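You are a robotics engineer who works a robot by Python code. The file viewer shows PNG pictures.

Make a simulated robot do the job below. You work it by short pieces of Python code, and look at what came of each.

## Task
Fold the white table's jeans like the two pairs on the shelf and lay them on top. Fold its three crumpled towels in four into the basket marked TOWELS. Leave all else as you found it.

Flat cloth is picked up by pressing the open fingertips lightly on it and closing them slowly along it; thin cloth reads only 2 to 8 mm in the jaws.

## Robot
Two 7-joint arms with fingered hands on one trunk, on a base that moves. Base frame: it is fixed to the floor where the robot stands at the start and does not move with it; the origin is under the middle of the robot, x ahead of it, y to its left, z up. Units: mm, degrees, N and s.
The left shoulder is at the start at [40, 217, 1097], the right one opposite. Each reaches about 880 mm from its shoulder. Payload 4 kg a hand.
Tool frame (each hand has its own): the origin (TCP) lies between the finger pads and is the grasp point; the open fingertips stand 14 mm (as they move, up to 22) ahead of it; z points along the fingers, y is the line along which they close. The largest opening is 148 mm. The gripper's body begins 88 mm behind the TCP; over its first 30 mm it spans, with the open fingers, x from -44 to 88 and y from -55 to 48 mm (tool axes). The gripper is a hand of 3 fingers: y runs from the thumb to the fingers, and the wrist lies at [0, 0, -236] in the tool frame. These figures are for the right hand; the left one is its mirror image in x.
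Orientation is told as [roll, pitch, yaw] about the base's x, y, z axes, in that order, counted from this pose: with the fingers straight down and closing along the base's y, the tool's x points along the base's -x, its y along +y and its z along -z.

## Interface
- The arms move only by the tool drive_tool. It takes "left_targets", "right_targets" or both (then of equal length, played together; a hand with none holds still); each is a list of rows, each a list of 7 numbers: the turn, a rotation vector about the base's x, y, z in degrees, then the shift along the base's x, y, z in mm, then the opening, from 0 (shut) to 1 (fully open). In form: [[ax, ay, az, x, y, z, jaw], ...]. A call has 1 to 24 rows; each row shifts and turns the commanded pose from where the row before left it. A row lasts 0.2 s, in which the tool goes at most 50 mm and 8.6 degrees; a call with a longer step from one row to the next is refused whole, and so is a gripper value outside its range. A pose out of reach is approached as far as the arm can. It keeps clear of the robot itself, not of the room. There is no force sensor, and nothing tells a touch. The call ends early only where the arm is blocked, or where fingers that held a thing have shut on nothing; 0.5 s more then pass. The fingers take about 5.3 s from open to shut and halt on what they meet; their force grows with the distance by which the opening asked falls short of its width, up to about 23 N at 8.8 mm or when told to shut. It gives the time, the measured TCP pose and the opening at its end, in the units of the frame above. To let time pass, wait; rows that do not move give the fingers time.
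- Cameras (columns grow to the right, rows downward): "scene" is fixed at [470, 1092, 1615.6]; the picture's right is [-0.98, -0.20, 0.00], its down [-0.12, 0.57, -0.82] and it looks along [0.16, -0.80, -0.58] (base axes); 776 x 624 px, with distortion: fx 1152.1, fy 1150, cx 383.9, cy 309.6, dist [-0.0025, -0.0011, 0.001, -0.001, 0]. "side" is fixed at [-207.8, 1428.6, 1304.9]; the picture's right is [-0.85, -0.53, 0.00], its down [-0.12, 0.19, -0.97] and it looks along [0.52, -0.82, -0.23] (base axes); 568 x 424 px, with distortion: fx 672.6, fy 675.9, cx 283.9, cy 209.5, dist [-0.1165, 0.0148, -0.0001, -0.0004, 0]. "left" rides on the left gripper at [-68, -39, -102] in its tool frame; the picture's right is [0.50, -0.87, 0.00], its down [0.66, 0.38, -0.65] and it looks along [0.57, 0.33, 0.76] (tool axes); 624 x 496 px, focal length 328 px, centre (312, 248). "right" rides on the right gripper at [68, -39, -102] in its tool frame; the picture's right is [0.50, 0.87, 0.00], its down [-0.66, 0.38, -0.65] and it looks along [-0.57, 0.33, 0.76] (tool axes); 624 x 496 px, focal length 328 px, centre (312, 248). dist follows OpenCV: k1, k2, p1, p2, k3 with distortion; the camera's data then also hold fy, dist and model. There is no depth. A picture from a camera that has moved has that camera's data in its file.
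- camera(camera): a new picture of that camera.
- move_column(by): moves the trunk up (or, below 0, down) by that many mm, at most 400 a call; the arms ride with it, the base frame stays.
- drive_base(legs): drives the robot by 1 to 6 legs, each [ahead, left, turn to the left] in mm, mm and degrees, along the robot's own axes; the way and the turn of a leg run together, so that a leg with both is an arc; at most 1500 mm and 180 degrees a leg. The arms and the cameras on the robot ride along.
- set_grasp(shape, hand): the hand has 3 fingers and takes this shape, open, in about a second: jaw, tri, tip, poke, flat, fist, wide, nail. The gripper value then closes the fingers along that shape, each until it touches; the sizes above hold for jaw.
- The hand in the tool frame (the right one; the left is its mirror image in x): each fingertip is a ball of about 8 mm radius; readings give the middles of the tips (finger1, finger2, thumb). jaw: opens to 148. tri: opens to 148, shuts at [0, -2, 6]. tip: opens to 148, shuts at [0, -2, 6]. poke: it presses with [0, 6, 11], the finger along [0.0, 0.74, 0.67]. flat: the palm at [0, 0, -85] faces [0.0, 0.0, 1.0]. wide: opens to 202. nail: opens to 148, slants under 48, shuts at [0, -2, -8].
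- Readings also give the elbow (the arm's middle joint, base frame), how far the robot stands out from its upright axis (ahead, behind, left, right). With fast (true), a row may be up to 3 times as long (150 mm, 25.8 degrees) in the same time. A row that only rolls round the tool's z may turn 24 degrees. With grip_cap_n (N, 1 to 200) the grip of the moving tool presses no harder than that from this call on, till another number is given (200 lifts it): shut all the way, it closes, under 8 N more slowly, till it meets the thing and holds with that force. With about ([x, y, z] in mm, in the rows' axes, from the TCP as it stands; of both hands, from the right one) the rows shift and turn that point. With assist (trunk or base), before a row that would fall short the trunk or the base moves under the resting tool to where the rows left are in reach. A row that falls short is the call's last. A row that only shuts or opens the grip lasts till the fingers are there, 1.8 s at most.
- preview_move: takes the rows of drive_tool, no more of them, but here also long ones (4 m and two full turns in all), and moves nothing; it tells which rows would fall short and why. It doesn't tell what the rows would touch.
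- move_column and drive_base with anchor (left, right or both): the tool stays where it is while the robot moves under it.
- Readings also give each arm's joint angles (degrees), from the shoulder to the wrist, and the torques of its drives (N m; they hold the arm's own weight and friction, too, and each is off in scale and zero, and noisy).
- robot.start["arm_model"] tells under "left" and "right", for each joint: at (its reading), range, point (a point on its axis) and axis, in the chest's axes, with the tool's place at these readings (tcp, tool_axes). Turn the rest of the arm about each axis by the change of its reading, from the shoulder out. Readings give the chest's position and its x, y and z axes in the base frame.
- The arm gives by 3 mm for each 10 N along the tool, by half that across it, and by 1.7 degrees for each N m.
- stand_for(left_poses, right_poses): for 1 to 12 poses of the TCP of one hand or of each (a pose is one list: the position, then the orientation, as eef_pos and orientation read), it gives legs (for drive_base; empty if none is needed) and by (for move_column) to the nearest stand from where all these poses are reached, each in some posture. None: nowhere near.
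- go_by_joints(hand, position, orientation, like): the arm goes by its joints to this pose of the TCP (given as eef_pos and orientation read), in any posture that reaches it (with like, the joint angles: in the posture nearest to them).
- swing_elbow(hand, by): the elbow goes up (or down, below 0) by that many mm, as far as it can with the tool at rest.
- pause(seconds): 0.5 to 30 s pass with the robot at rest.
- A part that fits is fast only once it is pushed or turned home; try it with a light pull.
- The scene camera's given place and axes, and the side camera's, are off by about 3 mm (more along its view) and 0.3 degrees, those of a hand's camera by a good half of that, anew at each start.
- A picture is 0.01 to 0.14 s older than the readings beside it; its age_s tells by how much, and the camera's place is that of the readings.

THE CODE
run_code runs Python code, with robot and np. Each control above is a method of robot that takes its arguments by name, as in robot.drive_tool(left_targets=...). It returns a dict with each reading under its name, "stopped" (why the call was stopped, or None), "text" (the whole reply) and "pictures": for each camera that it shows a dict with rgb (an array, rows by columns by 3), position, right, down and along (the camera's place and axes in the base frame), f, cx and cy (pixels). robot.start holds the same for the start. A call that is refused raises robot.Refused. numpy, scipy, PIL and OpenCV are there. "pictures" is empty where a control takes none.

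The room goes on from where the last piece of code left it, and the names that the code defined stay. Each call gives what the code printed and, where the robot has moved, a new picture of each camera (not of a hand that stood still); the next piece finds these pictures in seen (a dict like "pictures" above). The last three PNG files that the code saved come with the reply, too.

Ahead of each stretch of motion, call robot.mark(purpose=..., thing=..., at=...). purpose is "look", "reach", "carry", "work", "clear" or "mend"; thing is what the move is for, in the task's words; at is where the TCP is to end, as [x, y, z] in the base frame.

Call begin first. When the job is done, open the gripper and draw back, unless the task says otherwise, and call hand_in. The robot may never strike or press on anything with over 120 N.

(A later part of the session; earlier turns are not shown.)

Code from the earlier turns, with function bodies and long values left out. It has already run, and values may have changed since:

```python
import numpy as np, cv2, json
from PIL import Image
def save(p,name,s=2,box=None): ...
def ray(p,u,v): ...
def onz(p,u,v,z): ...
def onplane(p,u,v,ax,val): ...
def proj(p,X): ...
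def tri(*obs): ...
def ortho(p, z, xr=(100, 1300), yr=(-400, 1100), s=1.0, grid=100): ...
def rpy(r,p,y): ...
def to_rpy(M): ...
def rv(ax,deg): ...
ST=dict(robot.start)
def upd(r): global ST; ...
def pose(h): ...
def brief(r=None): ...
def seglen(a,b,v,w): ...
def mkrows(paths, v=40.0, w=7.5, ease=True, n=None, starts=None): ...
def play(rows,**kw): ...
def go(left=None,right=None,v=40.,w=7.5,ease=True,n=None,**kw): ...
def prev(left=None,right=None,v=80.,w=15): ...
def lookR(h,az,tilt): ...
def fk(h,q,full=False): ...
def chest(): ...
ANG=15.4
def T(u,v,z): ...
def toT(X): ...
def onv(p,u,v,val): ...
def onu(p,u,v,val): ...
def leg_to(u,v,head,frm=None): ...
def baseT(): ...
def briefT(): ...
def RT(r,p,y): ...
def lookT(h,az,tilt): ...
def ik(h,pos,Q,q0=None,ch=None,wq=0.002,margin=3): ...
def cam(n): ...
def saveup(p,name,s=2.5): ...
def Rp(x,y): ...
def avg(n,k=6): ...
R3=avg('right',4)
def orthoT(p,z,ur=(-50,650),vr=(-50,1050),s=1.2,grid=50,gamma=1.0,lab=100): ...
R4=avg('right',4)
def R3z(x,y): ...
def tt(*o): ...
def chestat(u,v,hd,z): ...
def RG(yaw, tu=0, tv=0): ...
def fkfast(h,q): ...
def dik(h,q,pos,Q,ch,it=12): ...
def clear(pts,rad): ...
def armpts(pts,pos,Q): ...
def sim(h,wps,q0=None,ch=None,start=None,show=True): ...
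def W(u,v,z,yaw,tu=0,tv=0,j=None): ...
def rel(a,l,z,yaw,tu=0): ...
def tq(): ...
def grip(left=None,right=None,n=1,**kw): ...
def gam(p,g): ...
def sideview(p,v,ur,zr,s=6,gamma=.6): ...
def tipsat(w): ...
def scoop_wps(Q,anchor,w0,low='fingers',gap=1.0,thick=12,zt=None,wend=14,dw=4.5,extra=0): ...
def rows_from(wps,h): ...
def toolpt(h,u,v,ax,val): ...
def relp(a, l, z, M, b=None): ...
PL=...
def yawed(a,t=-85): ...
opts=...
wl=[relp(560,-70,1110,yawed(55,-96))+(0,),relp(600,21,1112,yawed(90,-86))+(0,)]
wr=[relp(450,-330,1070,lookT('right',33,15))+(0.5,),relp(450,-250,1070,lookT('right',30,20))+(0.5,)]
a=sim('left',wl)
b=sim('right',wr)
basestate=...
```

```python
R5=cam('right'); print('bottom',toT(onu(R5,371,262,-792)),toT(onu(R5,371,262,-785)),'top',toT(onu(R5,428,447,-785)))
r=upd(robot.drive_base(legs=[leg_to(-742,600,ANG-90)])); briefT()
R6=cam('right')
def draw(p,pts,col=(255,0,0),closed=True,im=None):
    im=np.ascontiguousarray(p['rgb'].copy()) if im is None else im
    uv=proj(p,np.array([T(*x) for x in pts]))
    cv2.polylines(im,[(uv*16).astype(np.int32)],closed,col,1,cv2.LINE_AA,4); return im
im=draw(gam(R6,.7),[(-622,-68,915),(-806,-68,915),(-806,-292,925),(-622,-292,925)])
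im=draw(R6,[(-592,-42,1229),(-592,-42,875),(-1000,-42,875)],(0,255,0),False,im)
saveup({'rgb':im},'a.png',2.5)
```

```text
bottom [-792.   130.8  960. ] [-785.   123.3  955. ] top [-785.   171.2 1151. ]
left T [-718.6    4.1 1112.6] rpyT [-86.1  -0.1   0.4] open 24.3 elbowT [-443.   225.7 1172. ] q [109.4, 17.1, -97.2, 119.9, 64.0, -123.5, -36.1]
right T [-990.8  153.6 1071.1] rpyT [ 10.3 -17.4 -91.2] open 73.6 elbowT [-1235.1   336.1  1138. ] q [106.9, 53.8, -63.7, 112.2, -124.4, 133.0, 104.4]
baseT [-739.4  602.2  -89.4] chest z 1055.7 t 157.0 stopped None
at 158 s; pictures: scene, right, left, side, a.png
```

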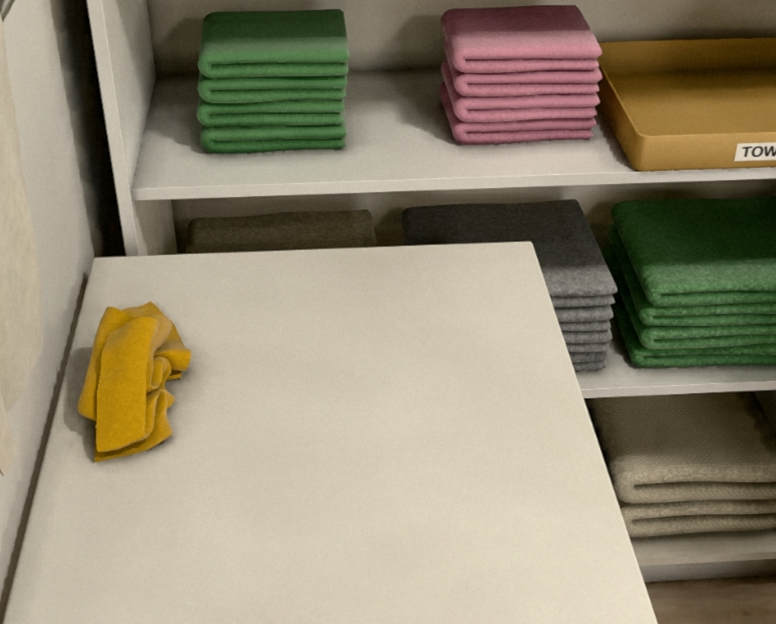

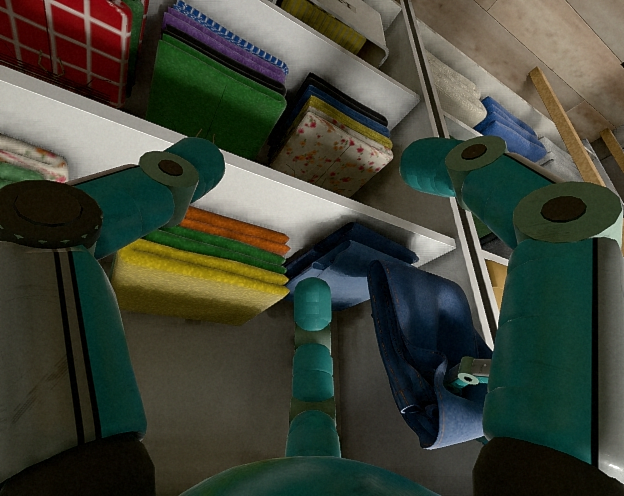

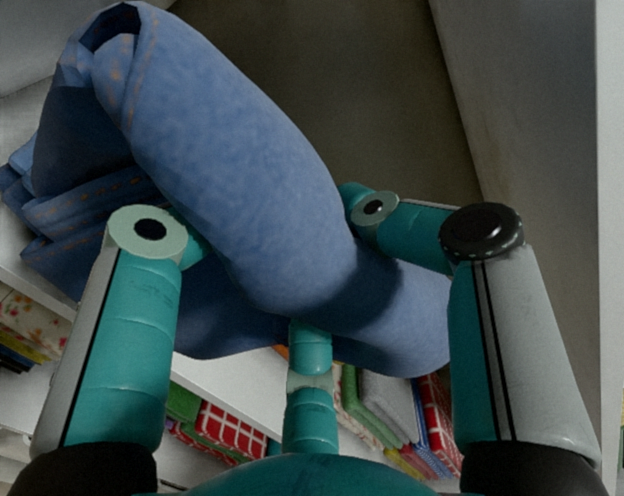

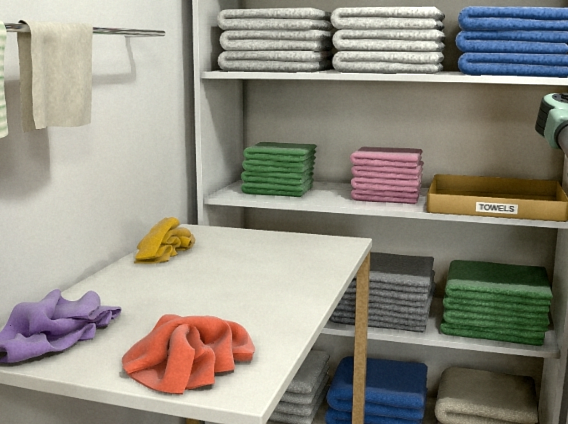

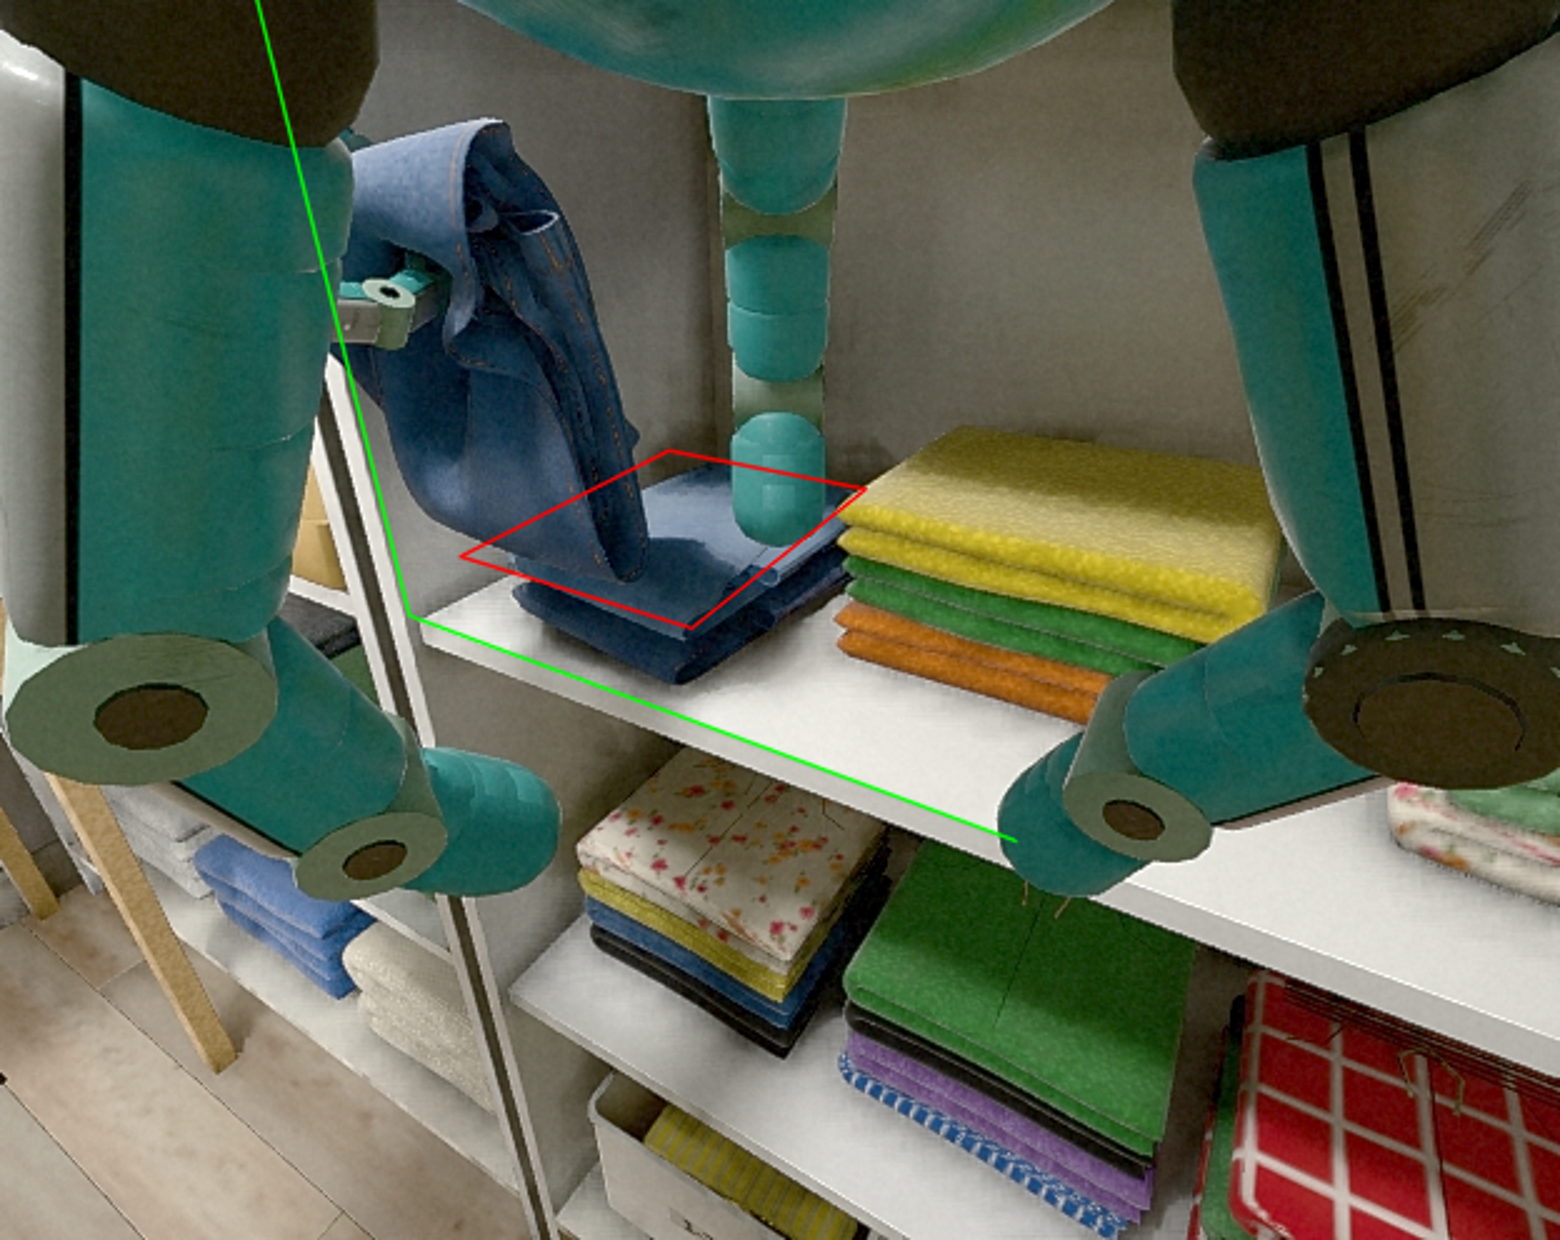

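```python
YW=-4
wl=[(T(-718,-100,1110),yawed(YW,-86),0),(T(-722,-248,1104),yawed(YW,-86),0)]
p,Q=pose('right'); wr=[(p,Q,1.0),(p,Q,1.0)]
a=sim('left',wl); prev(left=wl)
if a[1]<3 and a[2][0]>15:
    go(left=wl,right=wr,v=18); briefT()
    R7=cam('right'); saveup(gam(R7,.6),'a.png',2.5)
```

```text
left [-718. -100. 1110.] q [ 107.   18. -101.   99.   42.  -87.  -58.] err 0.0 elb [-438.  223. 1156.] (81, 'up2')
   left [-722. -248. 1104.] q [ 103.    4. -106.   51.   34.  -47.  -77.] err 0.1 elb [-531.  205. 1128.] (43, 'panel')
every row is in reach
left fingertips at the last pose, as now bent (base frame): [[-78.0, -662.0, 1095.0], [-102.0, -669.0, 1095.0], [-89.0, -668.0, 1118.0]]
left T [-722.3 -248.7 1103.7] rpyT [-86.1   0.   -3.9] open 24.3 elbowT [-524.5  204.6 1131. ] q [102.9, 4.2, -105.4, 53.0, 33.4, -49.1, -75.9]
right T [-990.6  153.  1070.8] rpyT [ 10.3 -17.4 -91.1] open 146.9 elbowT [-1235.1   336.1  1138. ] q [106.8, 53.8, -63.7, 112.4, -124.4, 133.0, 104.6]
baseT [-739.4  602.2  -89.4] chest z 1056.1 t 162.5 stopped None
at 163 s; pictures: scene, right, left, side, a.png
```

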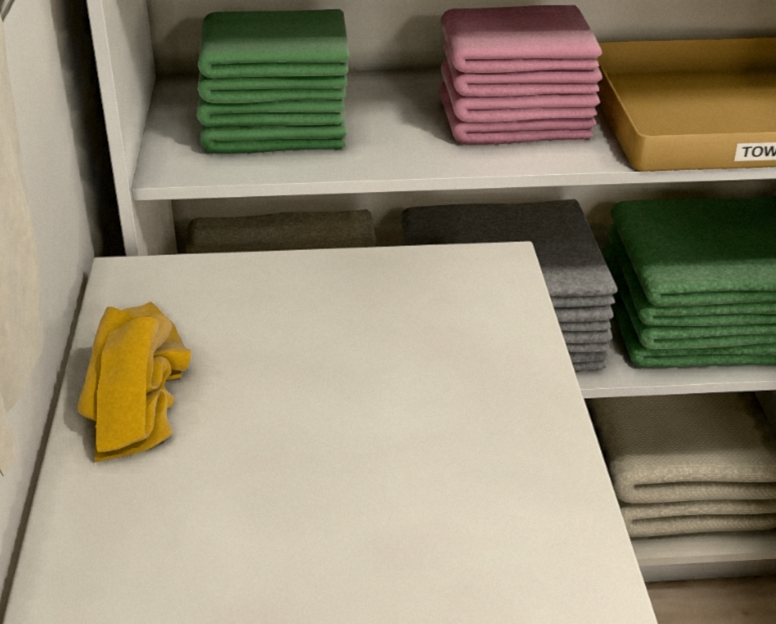

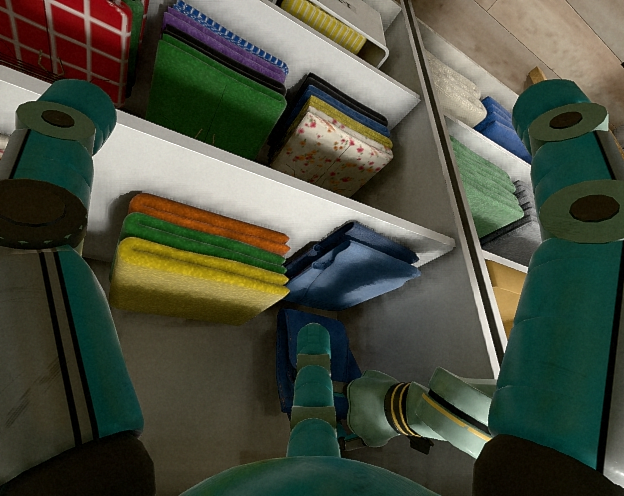

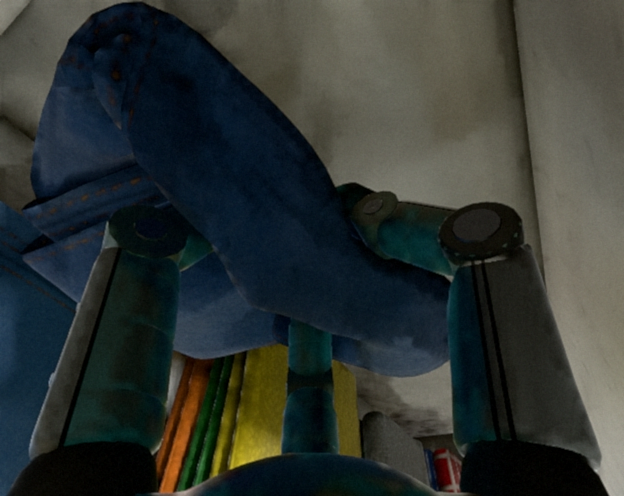

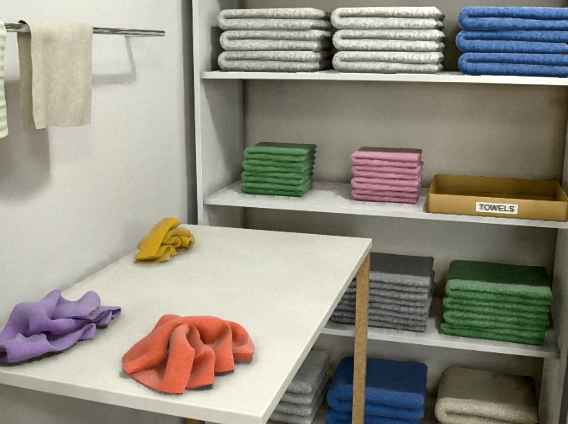

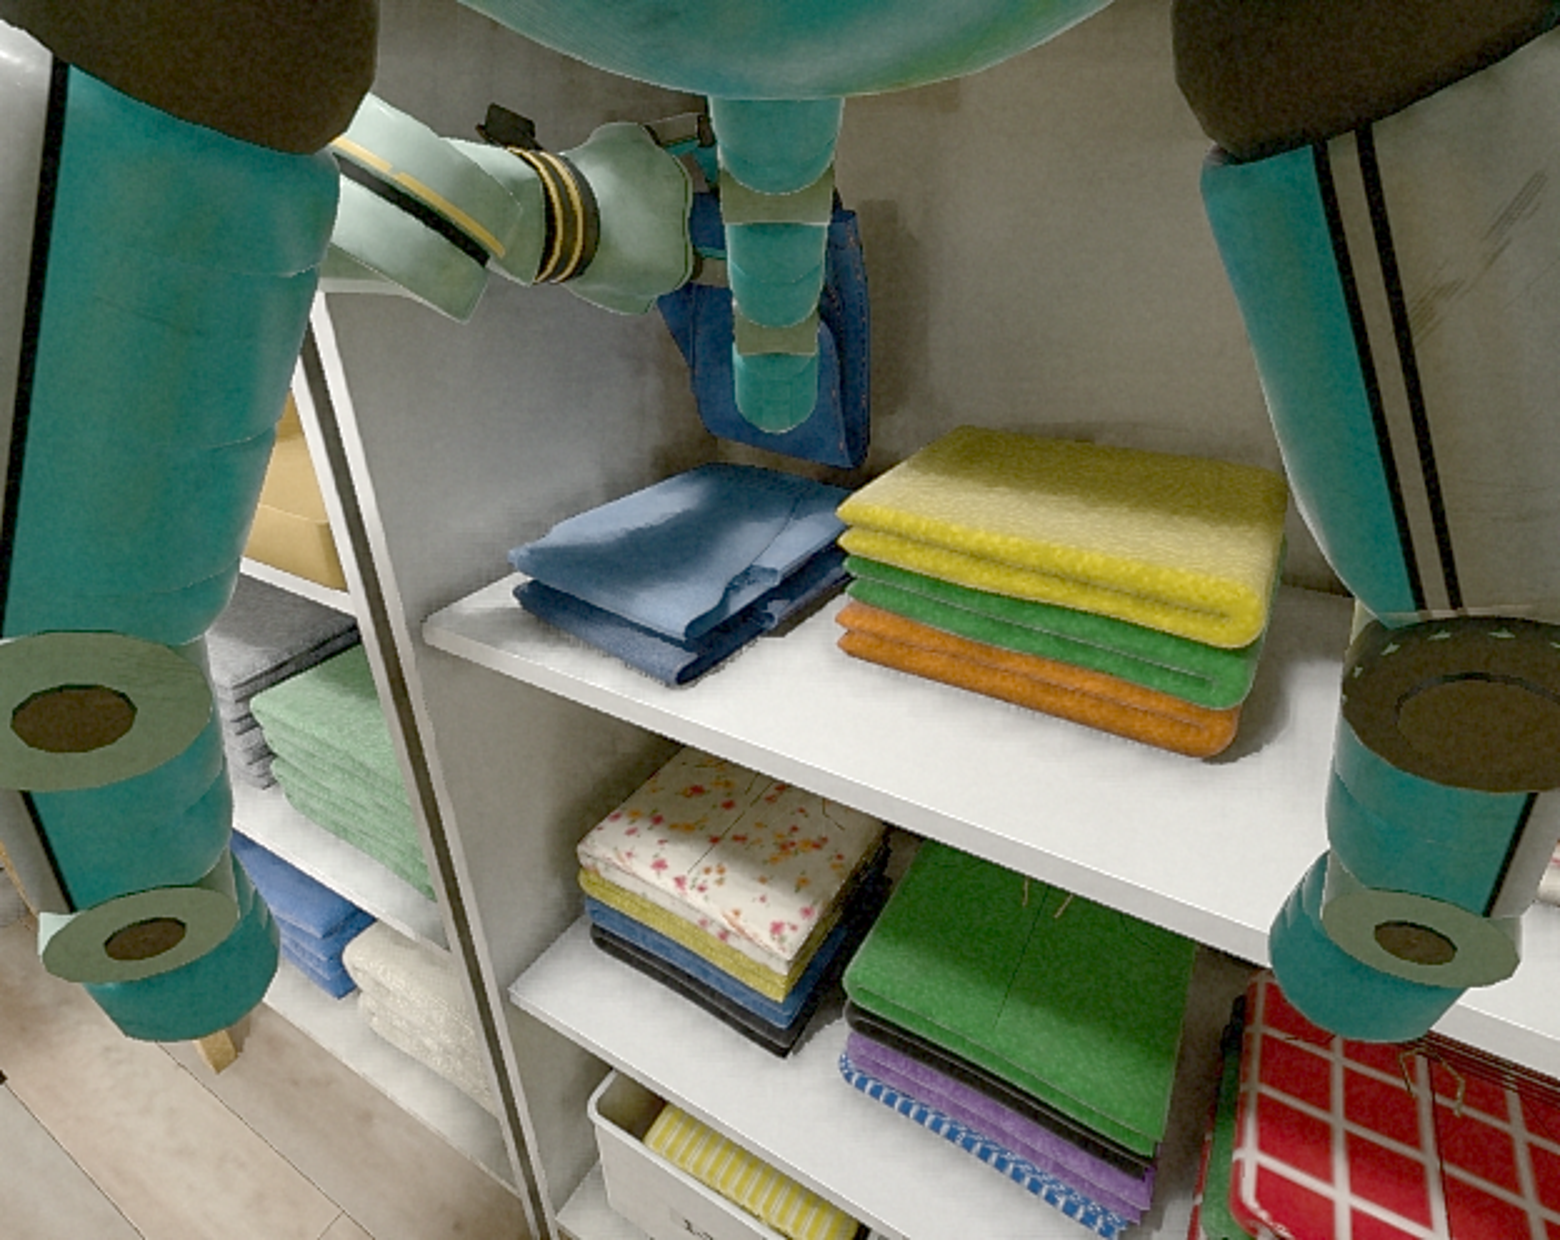

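```python
def moved(p,frm,to):
    # camera p, re-expressed as if the hand pose frm had been to
    M=to[1]@frm[1].T; q=dict(p); q['position']=to[0]+M@(p['position']-frm[0])
    for k in('right','down','along'): q[k]=M@p[k]
    return q
R6m=moved(R6,(T(-718.6,4.1,1112.6),yawed(0.4,-86.1)),pose('left'))
print('bottom corner',tt((R6m,*Rp(627,581)),(R7,*Rp(850,468))))
print('stack FR',tt((R3,*R3z(1380,590)),(R4,*Rp(626,712)),(R7,*Rp(690,636))))
print('stack FL',tt((R3,*R3z(490,860)),(R7,*Rp(510,558))))
print('hem',tt((R3,*R3z(1178,392)),(R4,*Rp(572,592)),(R7,*Rp(778,571))))
print('board corner',tt((R3,*Rp(487,668)),(R4,*Rp(42,1140)),(R7,*Rp(425,622))))
for z in (915,925): print('back left',toT(onz(R7,*Rp(708,463),z)),toT(onz(R7,*Rp(850,488),z)))
```

```text
bottom corner (array([-791.5, -291.6,  939.6]), [0.4, 0.4])
stack FR (array([-797. ,  -77.3,  904.6]), [1.9, 2.1, 1.7])
stack FL (array([-635. ,  -95.2,  904.9]), [1.1, 1.1])
hem (array([-807.9, -156.7,  913.4]), [1.1, 1.5, 0.6])
board corner (array([-592.3,  -49.2,  868. ]), [2.1, 3.7, 2.4])
back left [-651.2 -306.3  915. ] [-782.4 -313.1  915. ]
back left [-668.8 -281.7  925. ] [-794.2 -288.1  925. ]
at 163 s; pictures: none, as the robot has not moved
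```

```python
YW=-6
wl=[(T(-727,-251,1084),yawed(YW,-86),0),(T(-725,-216,1060),yawed(YW,-82),0),(T(-722,-178,1024),yawed(YW,-77),0),(T(-720,-146,984),yawed(YW,-74),0),(T(-718,-131,958),yawed(YW,-74),0)]
a=sim('left',wl)
if a[1]<3 and a[2][0]>15:
    go(left=wl,v=14); briefT()
    R8=cam('right'); saveup(gam(R8,.6),'a.png',2.5); save(gam(cam('left'),.55),'b.png',2)
```

```text
left [-727. -251. 1084.] q [ 101.    4. -106.   51.   29.  -45.  -75.] err 0.0 elb [-529.  201. 1116.] (39, 'panel')
   left [-725. -216. 1060.] q [ 101.    9. -105.   66.   34.  -55.  -73.] err 0.0 elb [-495.  203. 1121.] (45, 'panel')
   left [-722. -178. 1024.] q [ 101.   13. -105.   78.   40.  -64.  -69.] err 0.0 elb [-470.  206. 1119.] (60, 'panel')
   left [-720. -146.  984.] q [  99.   16. -106.   87.   41.  -71.  -65.] err 0.0 elb [-454.  207. 1105.] (66, 'panel')
   left [-718. -131.  958.] q [  96.   17. -106.   91.   38.  -75.  -61.] err 0.0 elb [-447.  207. 1089.] (69, 'panel')
left T [-717.5 -130.4  958.3] rpyT [-74.    0.1  -6. ] open 24.3 elbowT [-443.6  208.3 1091. ] q [96.9, 16.9, -106.1, 91.8, 38.4, -75.7, -60.2]
right T [-990.7  153.  1070.8] rpyT [ 10.3 -17.4 -91.2] open 146.9 elbowT [-1235.1   336.1  1138. ] q [106.9, 53.8, -63.7, 112.2, -124.4, 133.0, 104.4]
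baseT [-739.4  602.2  -89.4] chest z 1055.5 t 166.6 stopped None
at 169 s; pictures: scene, left, side, a.png, b.png
```

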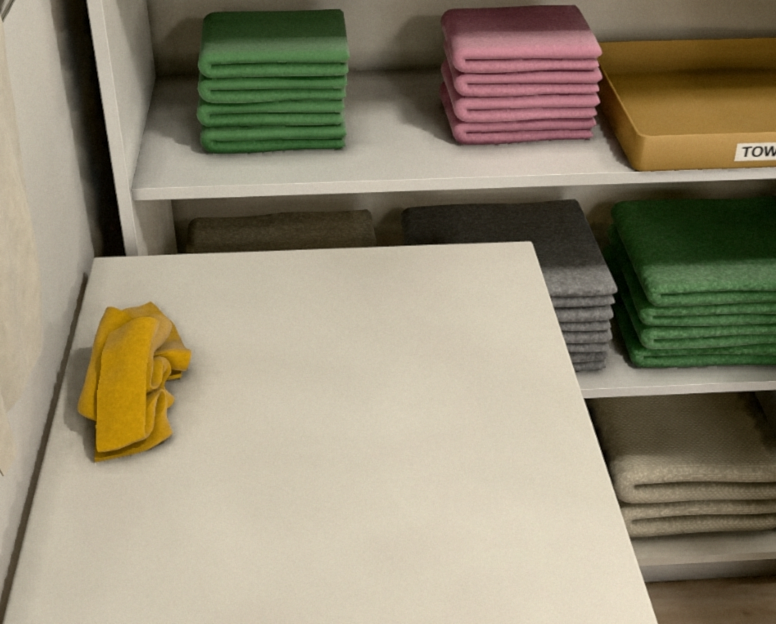

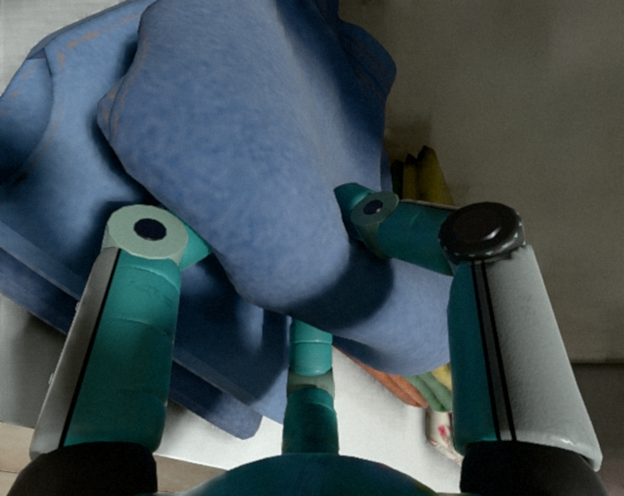

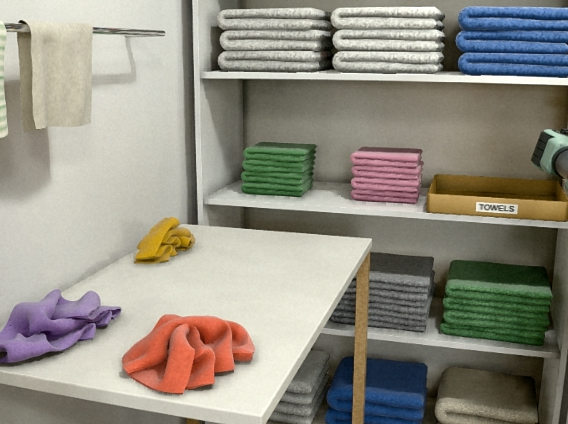

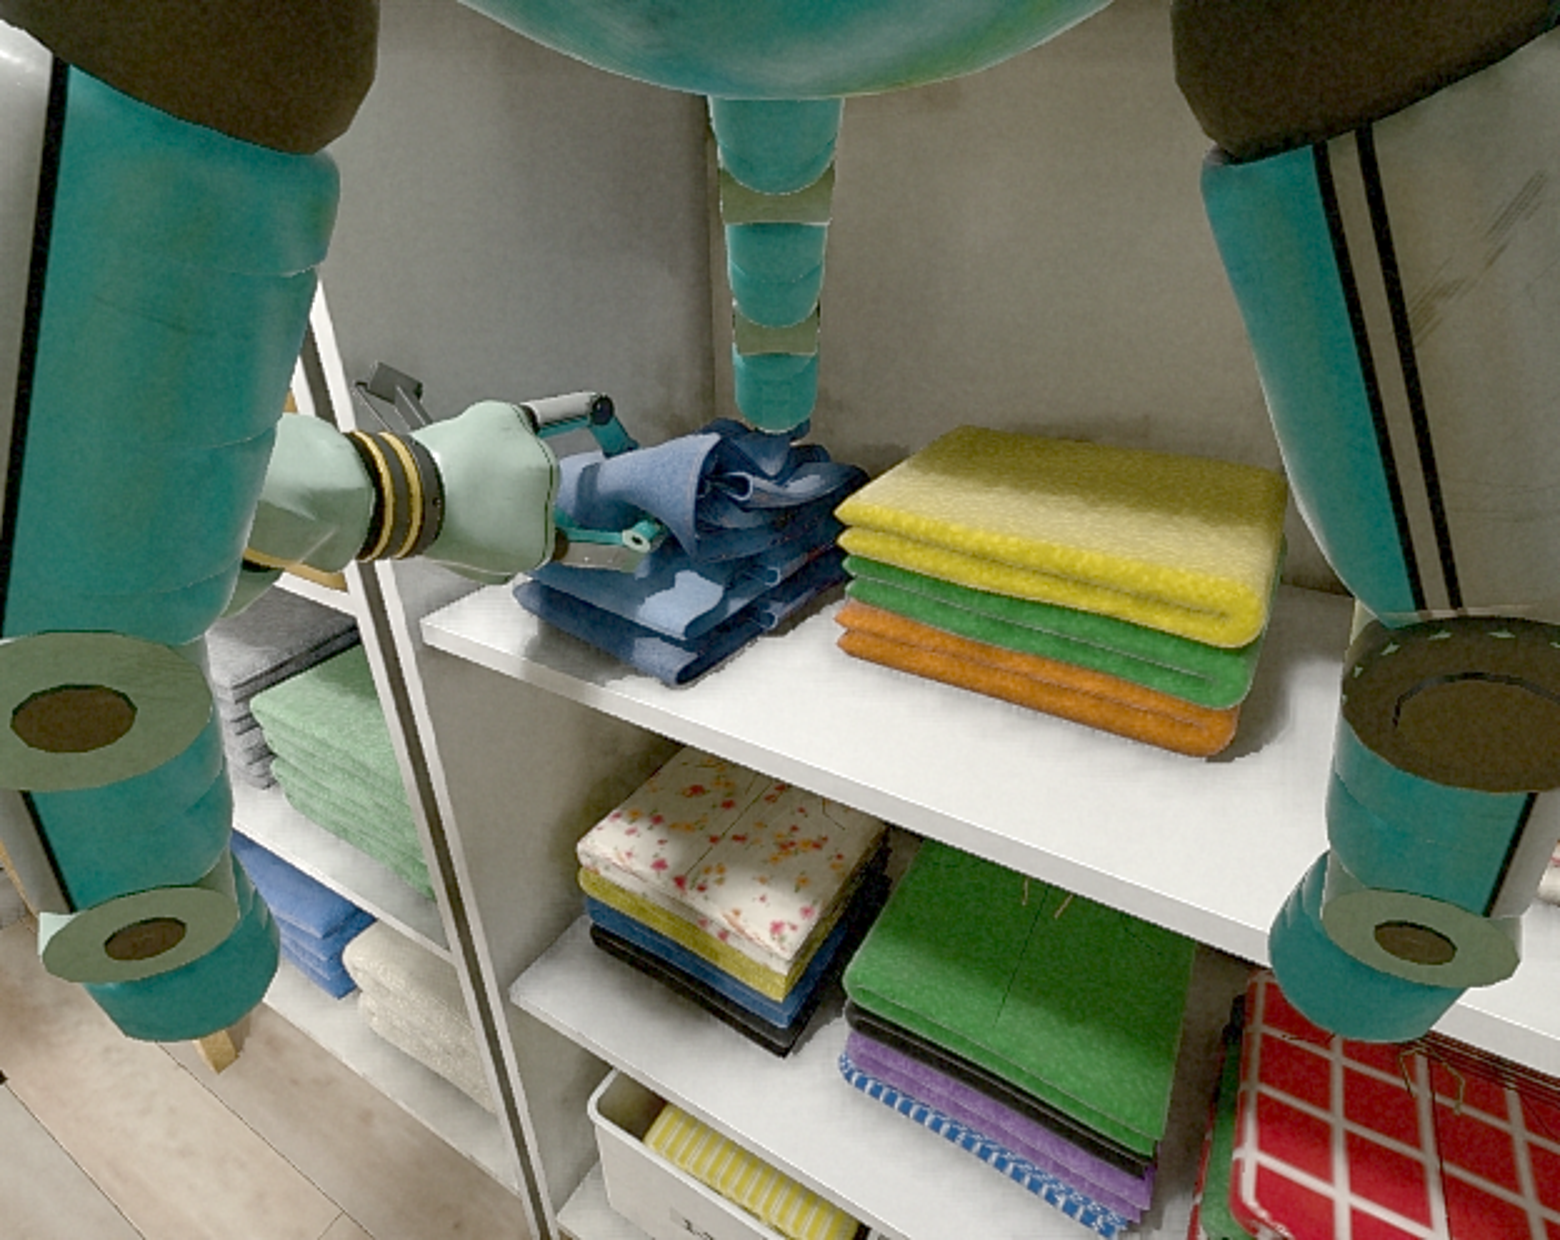

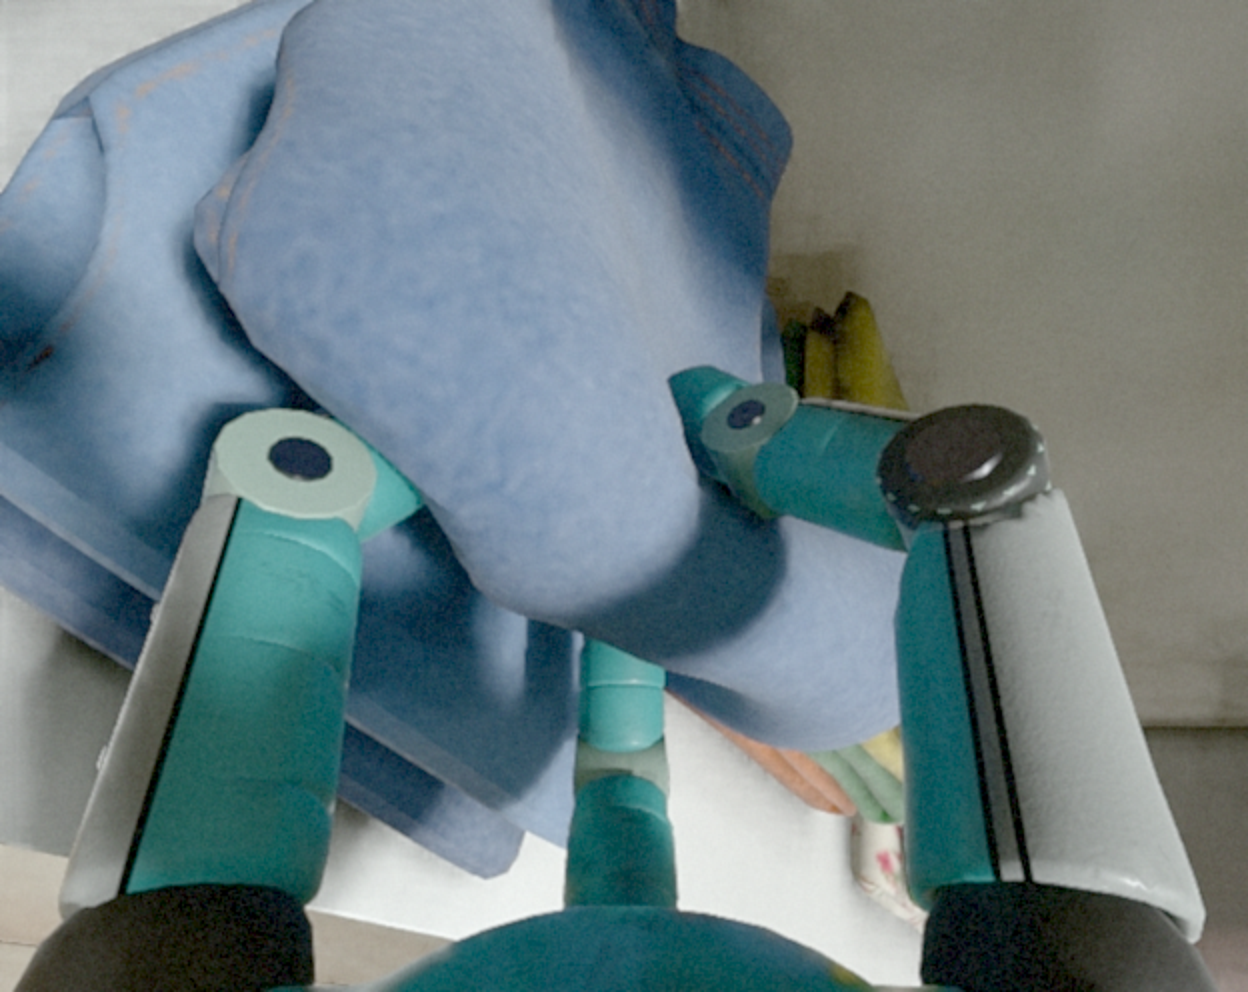

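```python
go(left=[(T(-717,-124,947),yawed(YW,-74),0)],v=10)
robot.mark(purpose='clear',thing='folded jeans on the stack',at=list(T(-705,40,1010)))
grip(left=0.42)
wl=[(T(-715,-95,945),yawed(YW,-76),0.42),(T(-711,-55,943),yawed(YW,-76),0.42),(T(-706,-5,975),yawed(YW,-74),0.42),(T(-705,30,1020),yawed(YW,-68),0.42)]
a=sim('left',wl)
if a[1]<3 and a[2][0]>15:
    go(left=wl,v=22); briefT()
    R9=avg('right',3); im=Image.fromarray(gam(R9,.6)['rgb']).rotate(180).crop((170,140,380,300)).resize((1470,1120),Image.LANCZOS); im.save('a.png'); L9=avg('left',3); save(gam(L9,.6),'b.png',2)
```

```text
left [-715.  -95.  945.] q [  94.   19. -106.  100.   36.  -84.  -54.] err 0.0 elb [-433.  211. 1075.] (70, 'mid2')
   left [-711.  -55.  943.] q [  93.   21. -105.  109.   38.  -94.  -50.] err 0.0 elb [-420.  214. 1070.] (81, 'mid2')
   left [-706.   -5.  975.] q [  97.   23. -101.  121.   50. -106.  -46.] err 0.0 elb [-408.  220. 1091.] (116, 'panel')
   left [-705.   30. 1020.] q [ 104.   24.  -96.  125.   69. -111.  -46.] err 0.0 elb [-405.  229. 1140.] (147, 'panel')
left T [-705.8   31.  1015.3] rpyT [-67.8   0.1  -6.3] open 62.7 elbowT [-404.8  228.7 1145. ] q [105.4, 23.4, -97.3, 126.5, 69.1, -110.6, -43.8]
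right T [-990.7  153.  1070.8] rpyT [ 10.3 -17.4 -91.2] open 146.9 elbowT [-1235.4   335.1  1138. ] q [106.8, 53.8, -63.8, 112.1, -124.4, 132.9, 104.3]
baseT [-739.4  602.2  -89.4] chest z 1055.8 t 178.2 stopped None
at 178 s; pictures: scene, left, side, a.png, b.png
```

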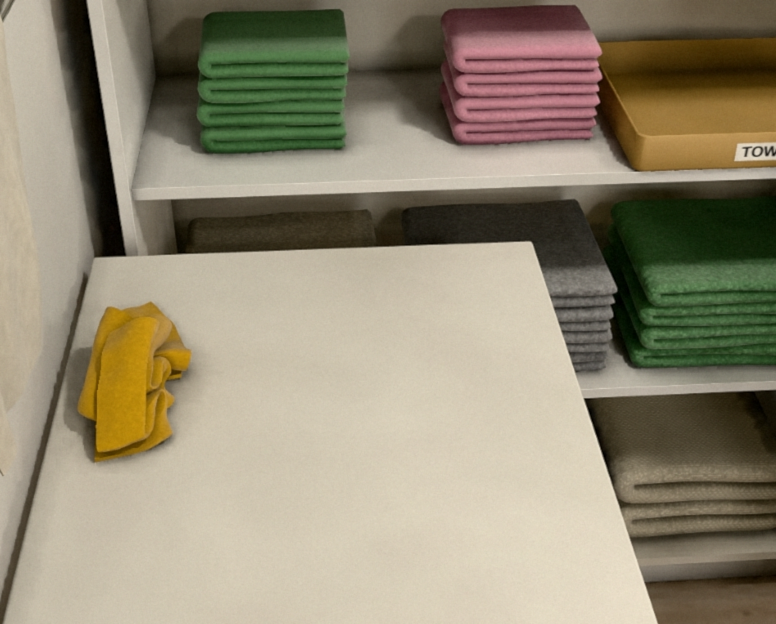

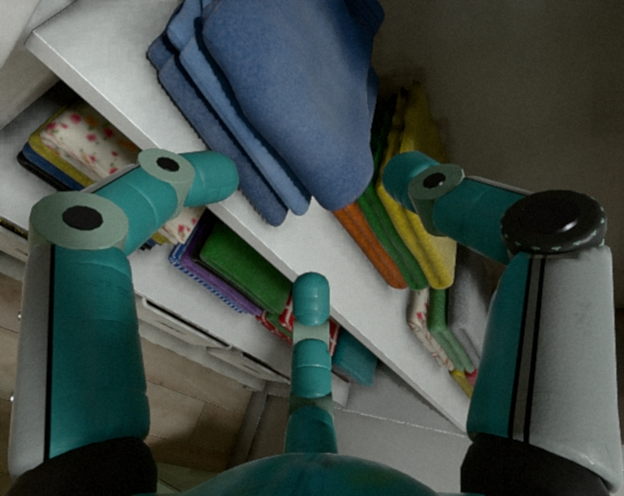

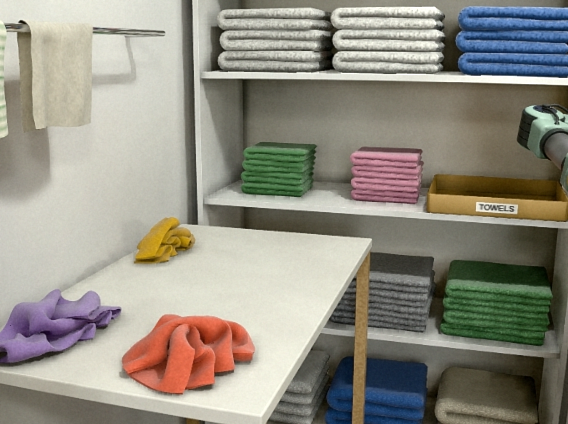

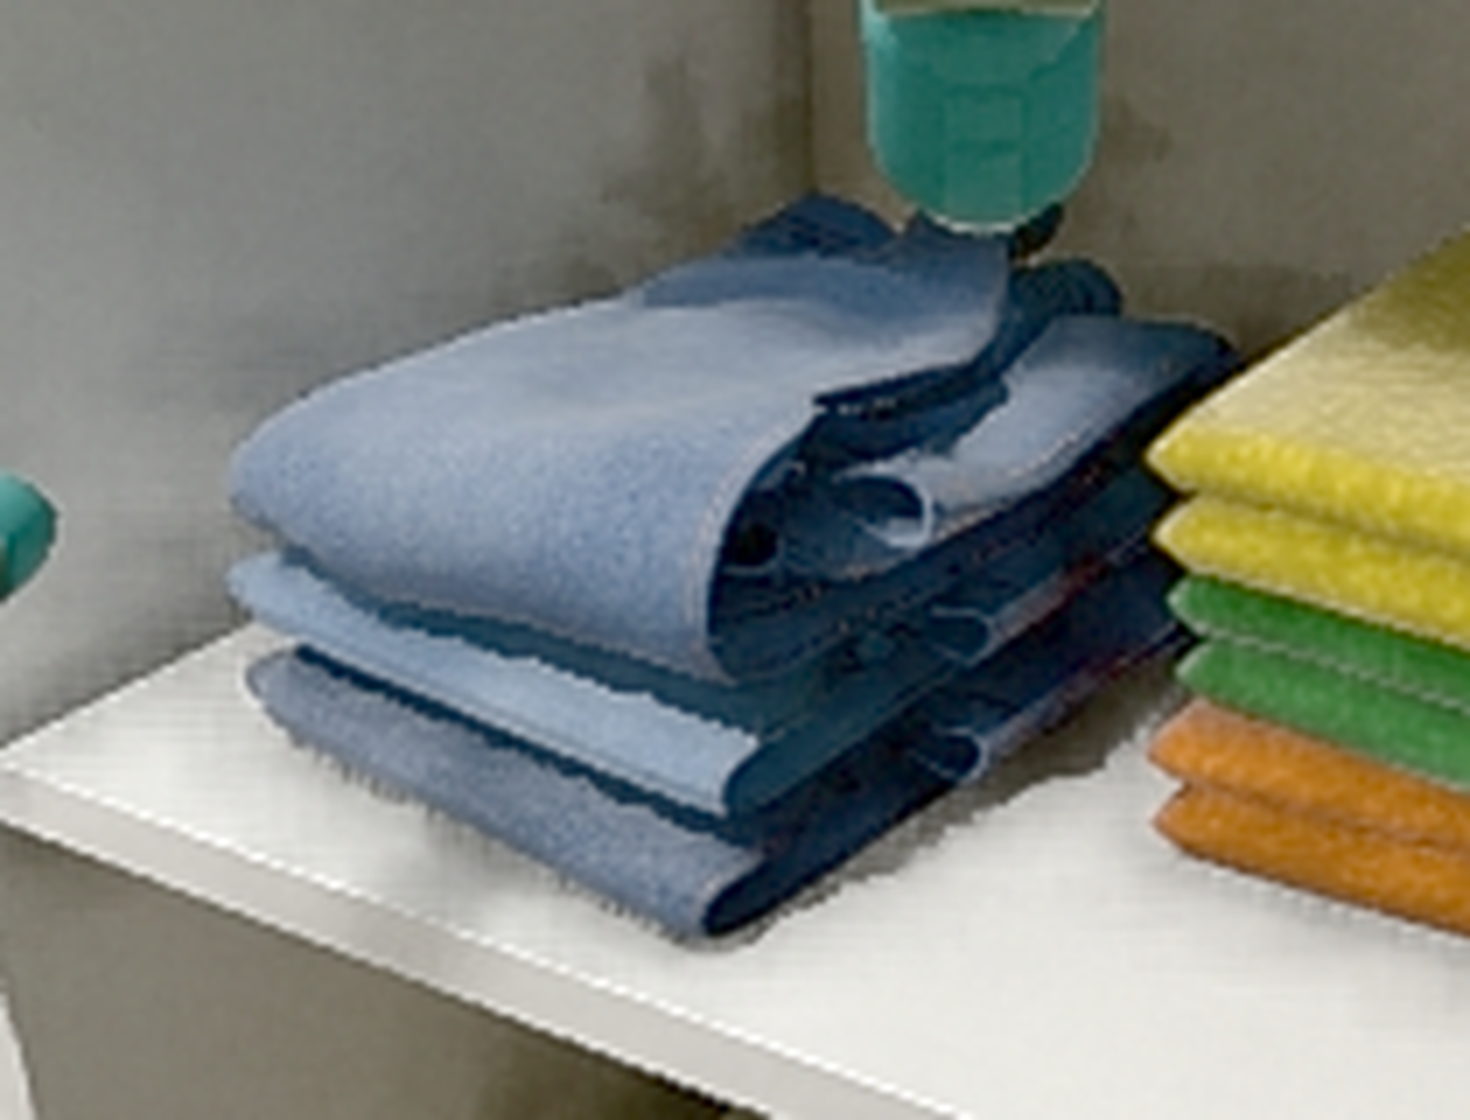

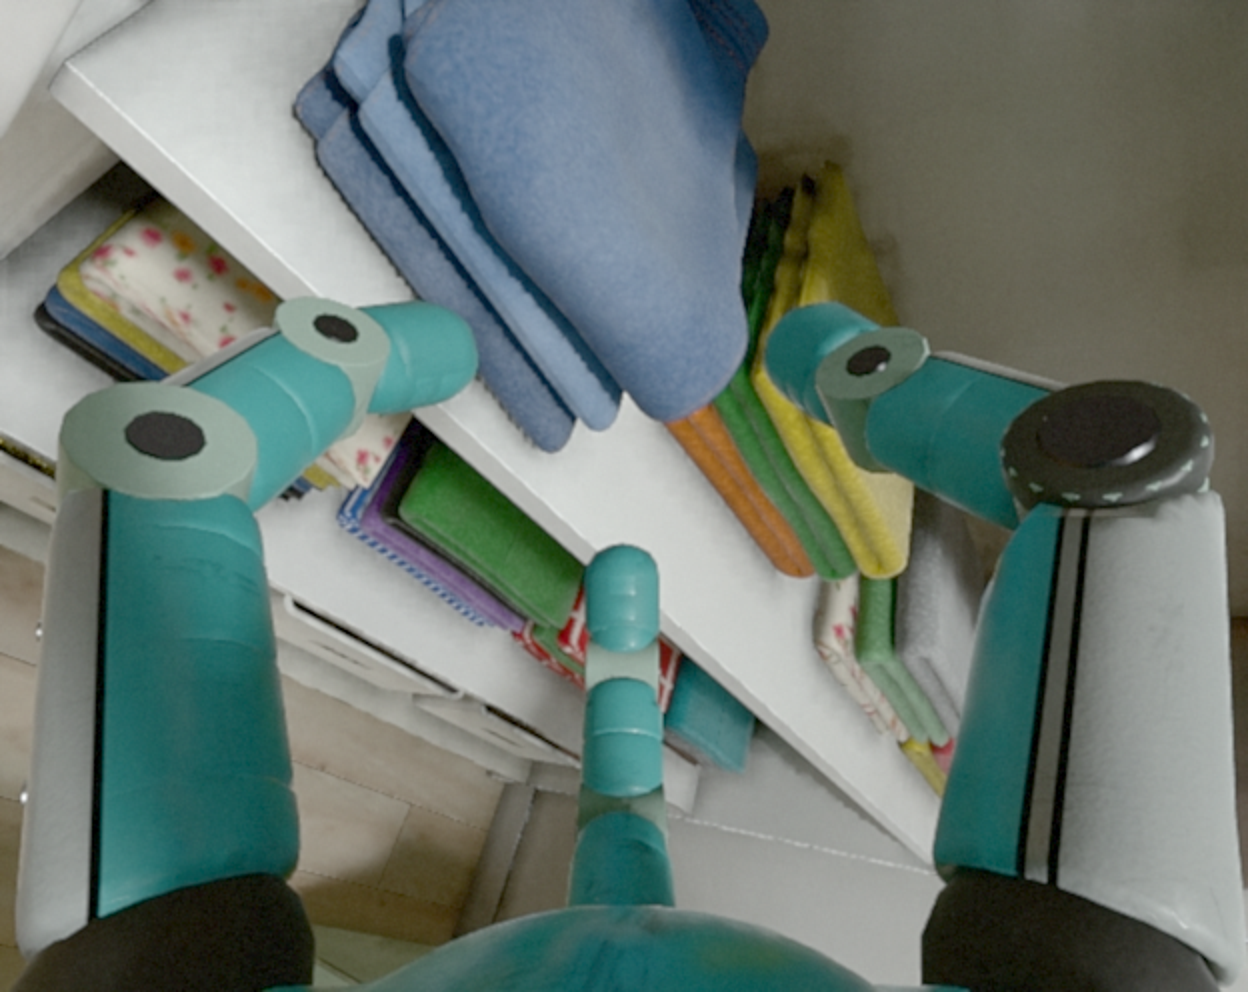

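```python
def R9z(x,y): return Rp((170+x/7)*2.5,(140+y/7)*2.5)
print('front right low',tt((R9,*R9z(715,670)),(L9,330,209)))
print('front right top',tt((R9,*R9z(730,480)),(L9,372,172)))
print('front left',tt((R9,*R9z(232,480)),(L9,207,25)))
for vv in (-280,-300,-320): print(vv,'waist peak',toT(onv(R9,*R9z(815,195),vv)),'waist corner',toT(onv(R9,*R9z(1060,210),vv)),'foldA',toT(onv(R9,*R9z(1225,340),vv)),'L',toT(onv(L9,384,15,vv)))
print('corner',tt((R9,*R9z(1050,205)),(L9,384,15)))
```

```text
front right low (array([-796.8,  -72.7,  936.7]), [2.0, 2.0])
front right top (array([-788. ,  -94.3,  972.1]), [6.7, 6.7])
front left (array([-643. ,  -92.2,  935.1]), [0.3, 0.3])
-280 waist peak [-679.5 -280.   962.7] waist corner [-757.9 -280.   969.8] foldA [-807.4 -280.   942.8] L [-742.4 -280.   977. ]
-300 waist peak [-665.6 -300.   956. ] waist corner [-747.  -300.   963.4] foldA [-798.4 -300.   935.3] L [-748.3 -300.   971.1]
-320 waist peak [-651.7 -320.   949.3] waist corner [-736.1 -320.   956.9] foldA [-789.4 -320.   927.9] L [-754.2 -320.   965.3]
corner (array([-747.1, -294.8,  969.3]), [3.2, 3.2])
at 178 s; pictures: none, as the robot has not moved
```

```python
wl=[relp(520,90,1050,RG(90,45))+(0.8,),relp(440,200,1060,RG(110,0))+(1.0,)]
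wr=[relp(445,-200,1065,RG(0,12,4))+(1.0,),relp(440,-130,1050,RG(0,8,0))+(1.0,)]
a=sim('left',wl);b=sim('right',wr); prev(left=wl,right=wr)
if a[1]<3 and b[1]<3 and min(a[2][0],b[2][0])>15:
    robot.mark(purpose='reach',thing='orange towel',at=list(T(130,900,830)))
    go(left=wl,right=wr,w=8.3); briefT(); print(ST['stands out'])
    l1=leg_to(-640,720,ANG-50); l2=leg_to(-330,690,ANG,basestate(-640,720,-50)); print(l1,l2)
    r=upd(robot.drive_base(legs=[l1,l2])); briefT()
    La=avg('left',3);Ra=avg('right',3); save(gam(La,.8),'a.png',2.4); save(gam(Ra,.8),'b.png',2.4)
```

```text
left [-644.   83. 1050.] q [ 119.   30.  -93.  122.  107. -107.  -53.] err 0.0 elb [-367.  276. 1217.] (166, 'panel')
   left [-535.  164. 1060.] q [ 130.   39. -105.  100.  163. -119.  -61.] err 0.0 elb [-316.  332. 1247.] (142, 'panel')
   right [-935.  155. 1065.] q [ 110.   42.  -70.  109. -127.  138.  108.] err 0.0 elb [-1182.   290.  1163.] (136, 'cab')
   right [-865.  161. 1050.] q [ 109.   30.  -72.  106. -128.  141.  115.] err 0.0 elb [-1116.   251.  1174.] (169, 'cab')
every row is in reach
left fingertips at the last pose, as now bent (base frame): [[-3.0, -180.0, 1055.0], [-58.0, -220.0, 1054.0], [4.0, -248.0, 1054.0]]
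right fingertips at the last pose, as now bent (base frame): [[-317.0, -228.0, 1034.0], [-278.0, -363.0, 1054.0], [-415.0, -329.0, 1044.0]]
left T [-534.7  163.6 1060.4] rpyT [ 0.   0.  20.5] open 147.8 elbowT [-314.8  333.6 1250. ] q [131.3, 39.2, -104.8, 100.2, 163.3, -119.3, -60.6]
right T [-864.7  162.1 1050.1] rpyT [  0.   -8.  -89.3] open 146.9 elbowT [-1116.7   253.7  1177. ] q [109.8, 30.6, -72.1, 106.9, -127.3, 140.8, 116.0]
baseT [-739.4  602.2  -89.4] chest z 1055.7 t 181.5 stopped None
[530.0, 280.0, 500.0, 450.0]
[-77.51997534258666, 136.8145091009706, 39.400000000000006] [303.1624454988522, 107.19148708353845, 50.0]
left T [ 129.   850.4 1059.7] rpyT [  0.1  -0.1 106.8] open 147.8 elbowT [ -28.1 1080.3 1250. ] q [131.3, 39.1, -104.8, 100.2, 163.3, -119.3, -60.7]
right T [ 109.7  520.4 1049.5] rpyT [-0.1 -8.  -2.9] open 146.9 elbowT [   1.9  274.3 1176. ] q [109.8, 30.7, -72.2, 106.8, -127.3, 140.7, 115.9]
baseT [-321.4  667.3   -3.4] chest z 1055.7 t 186.4 stopped None
at 186 s; pictures: scene, right, left, side, a.png, b.png
```

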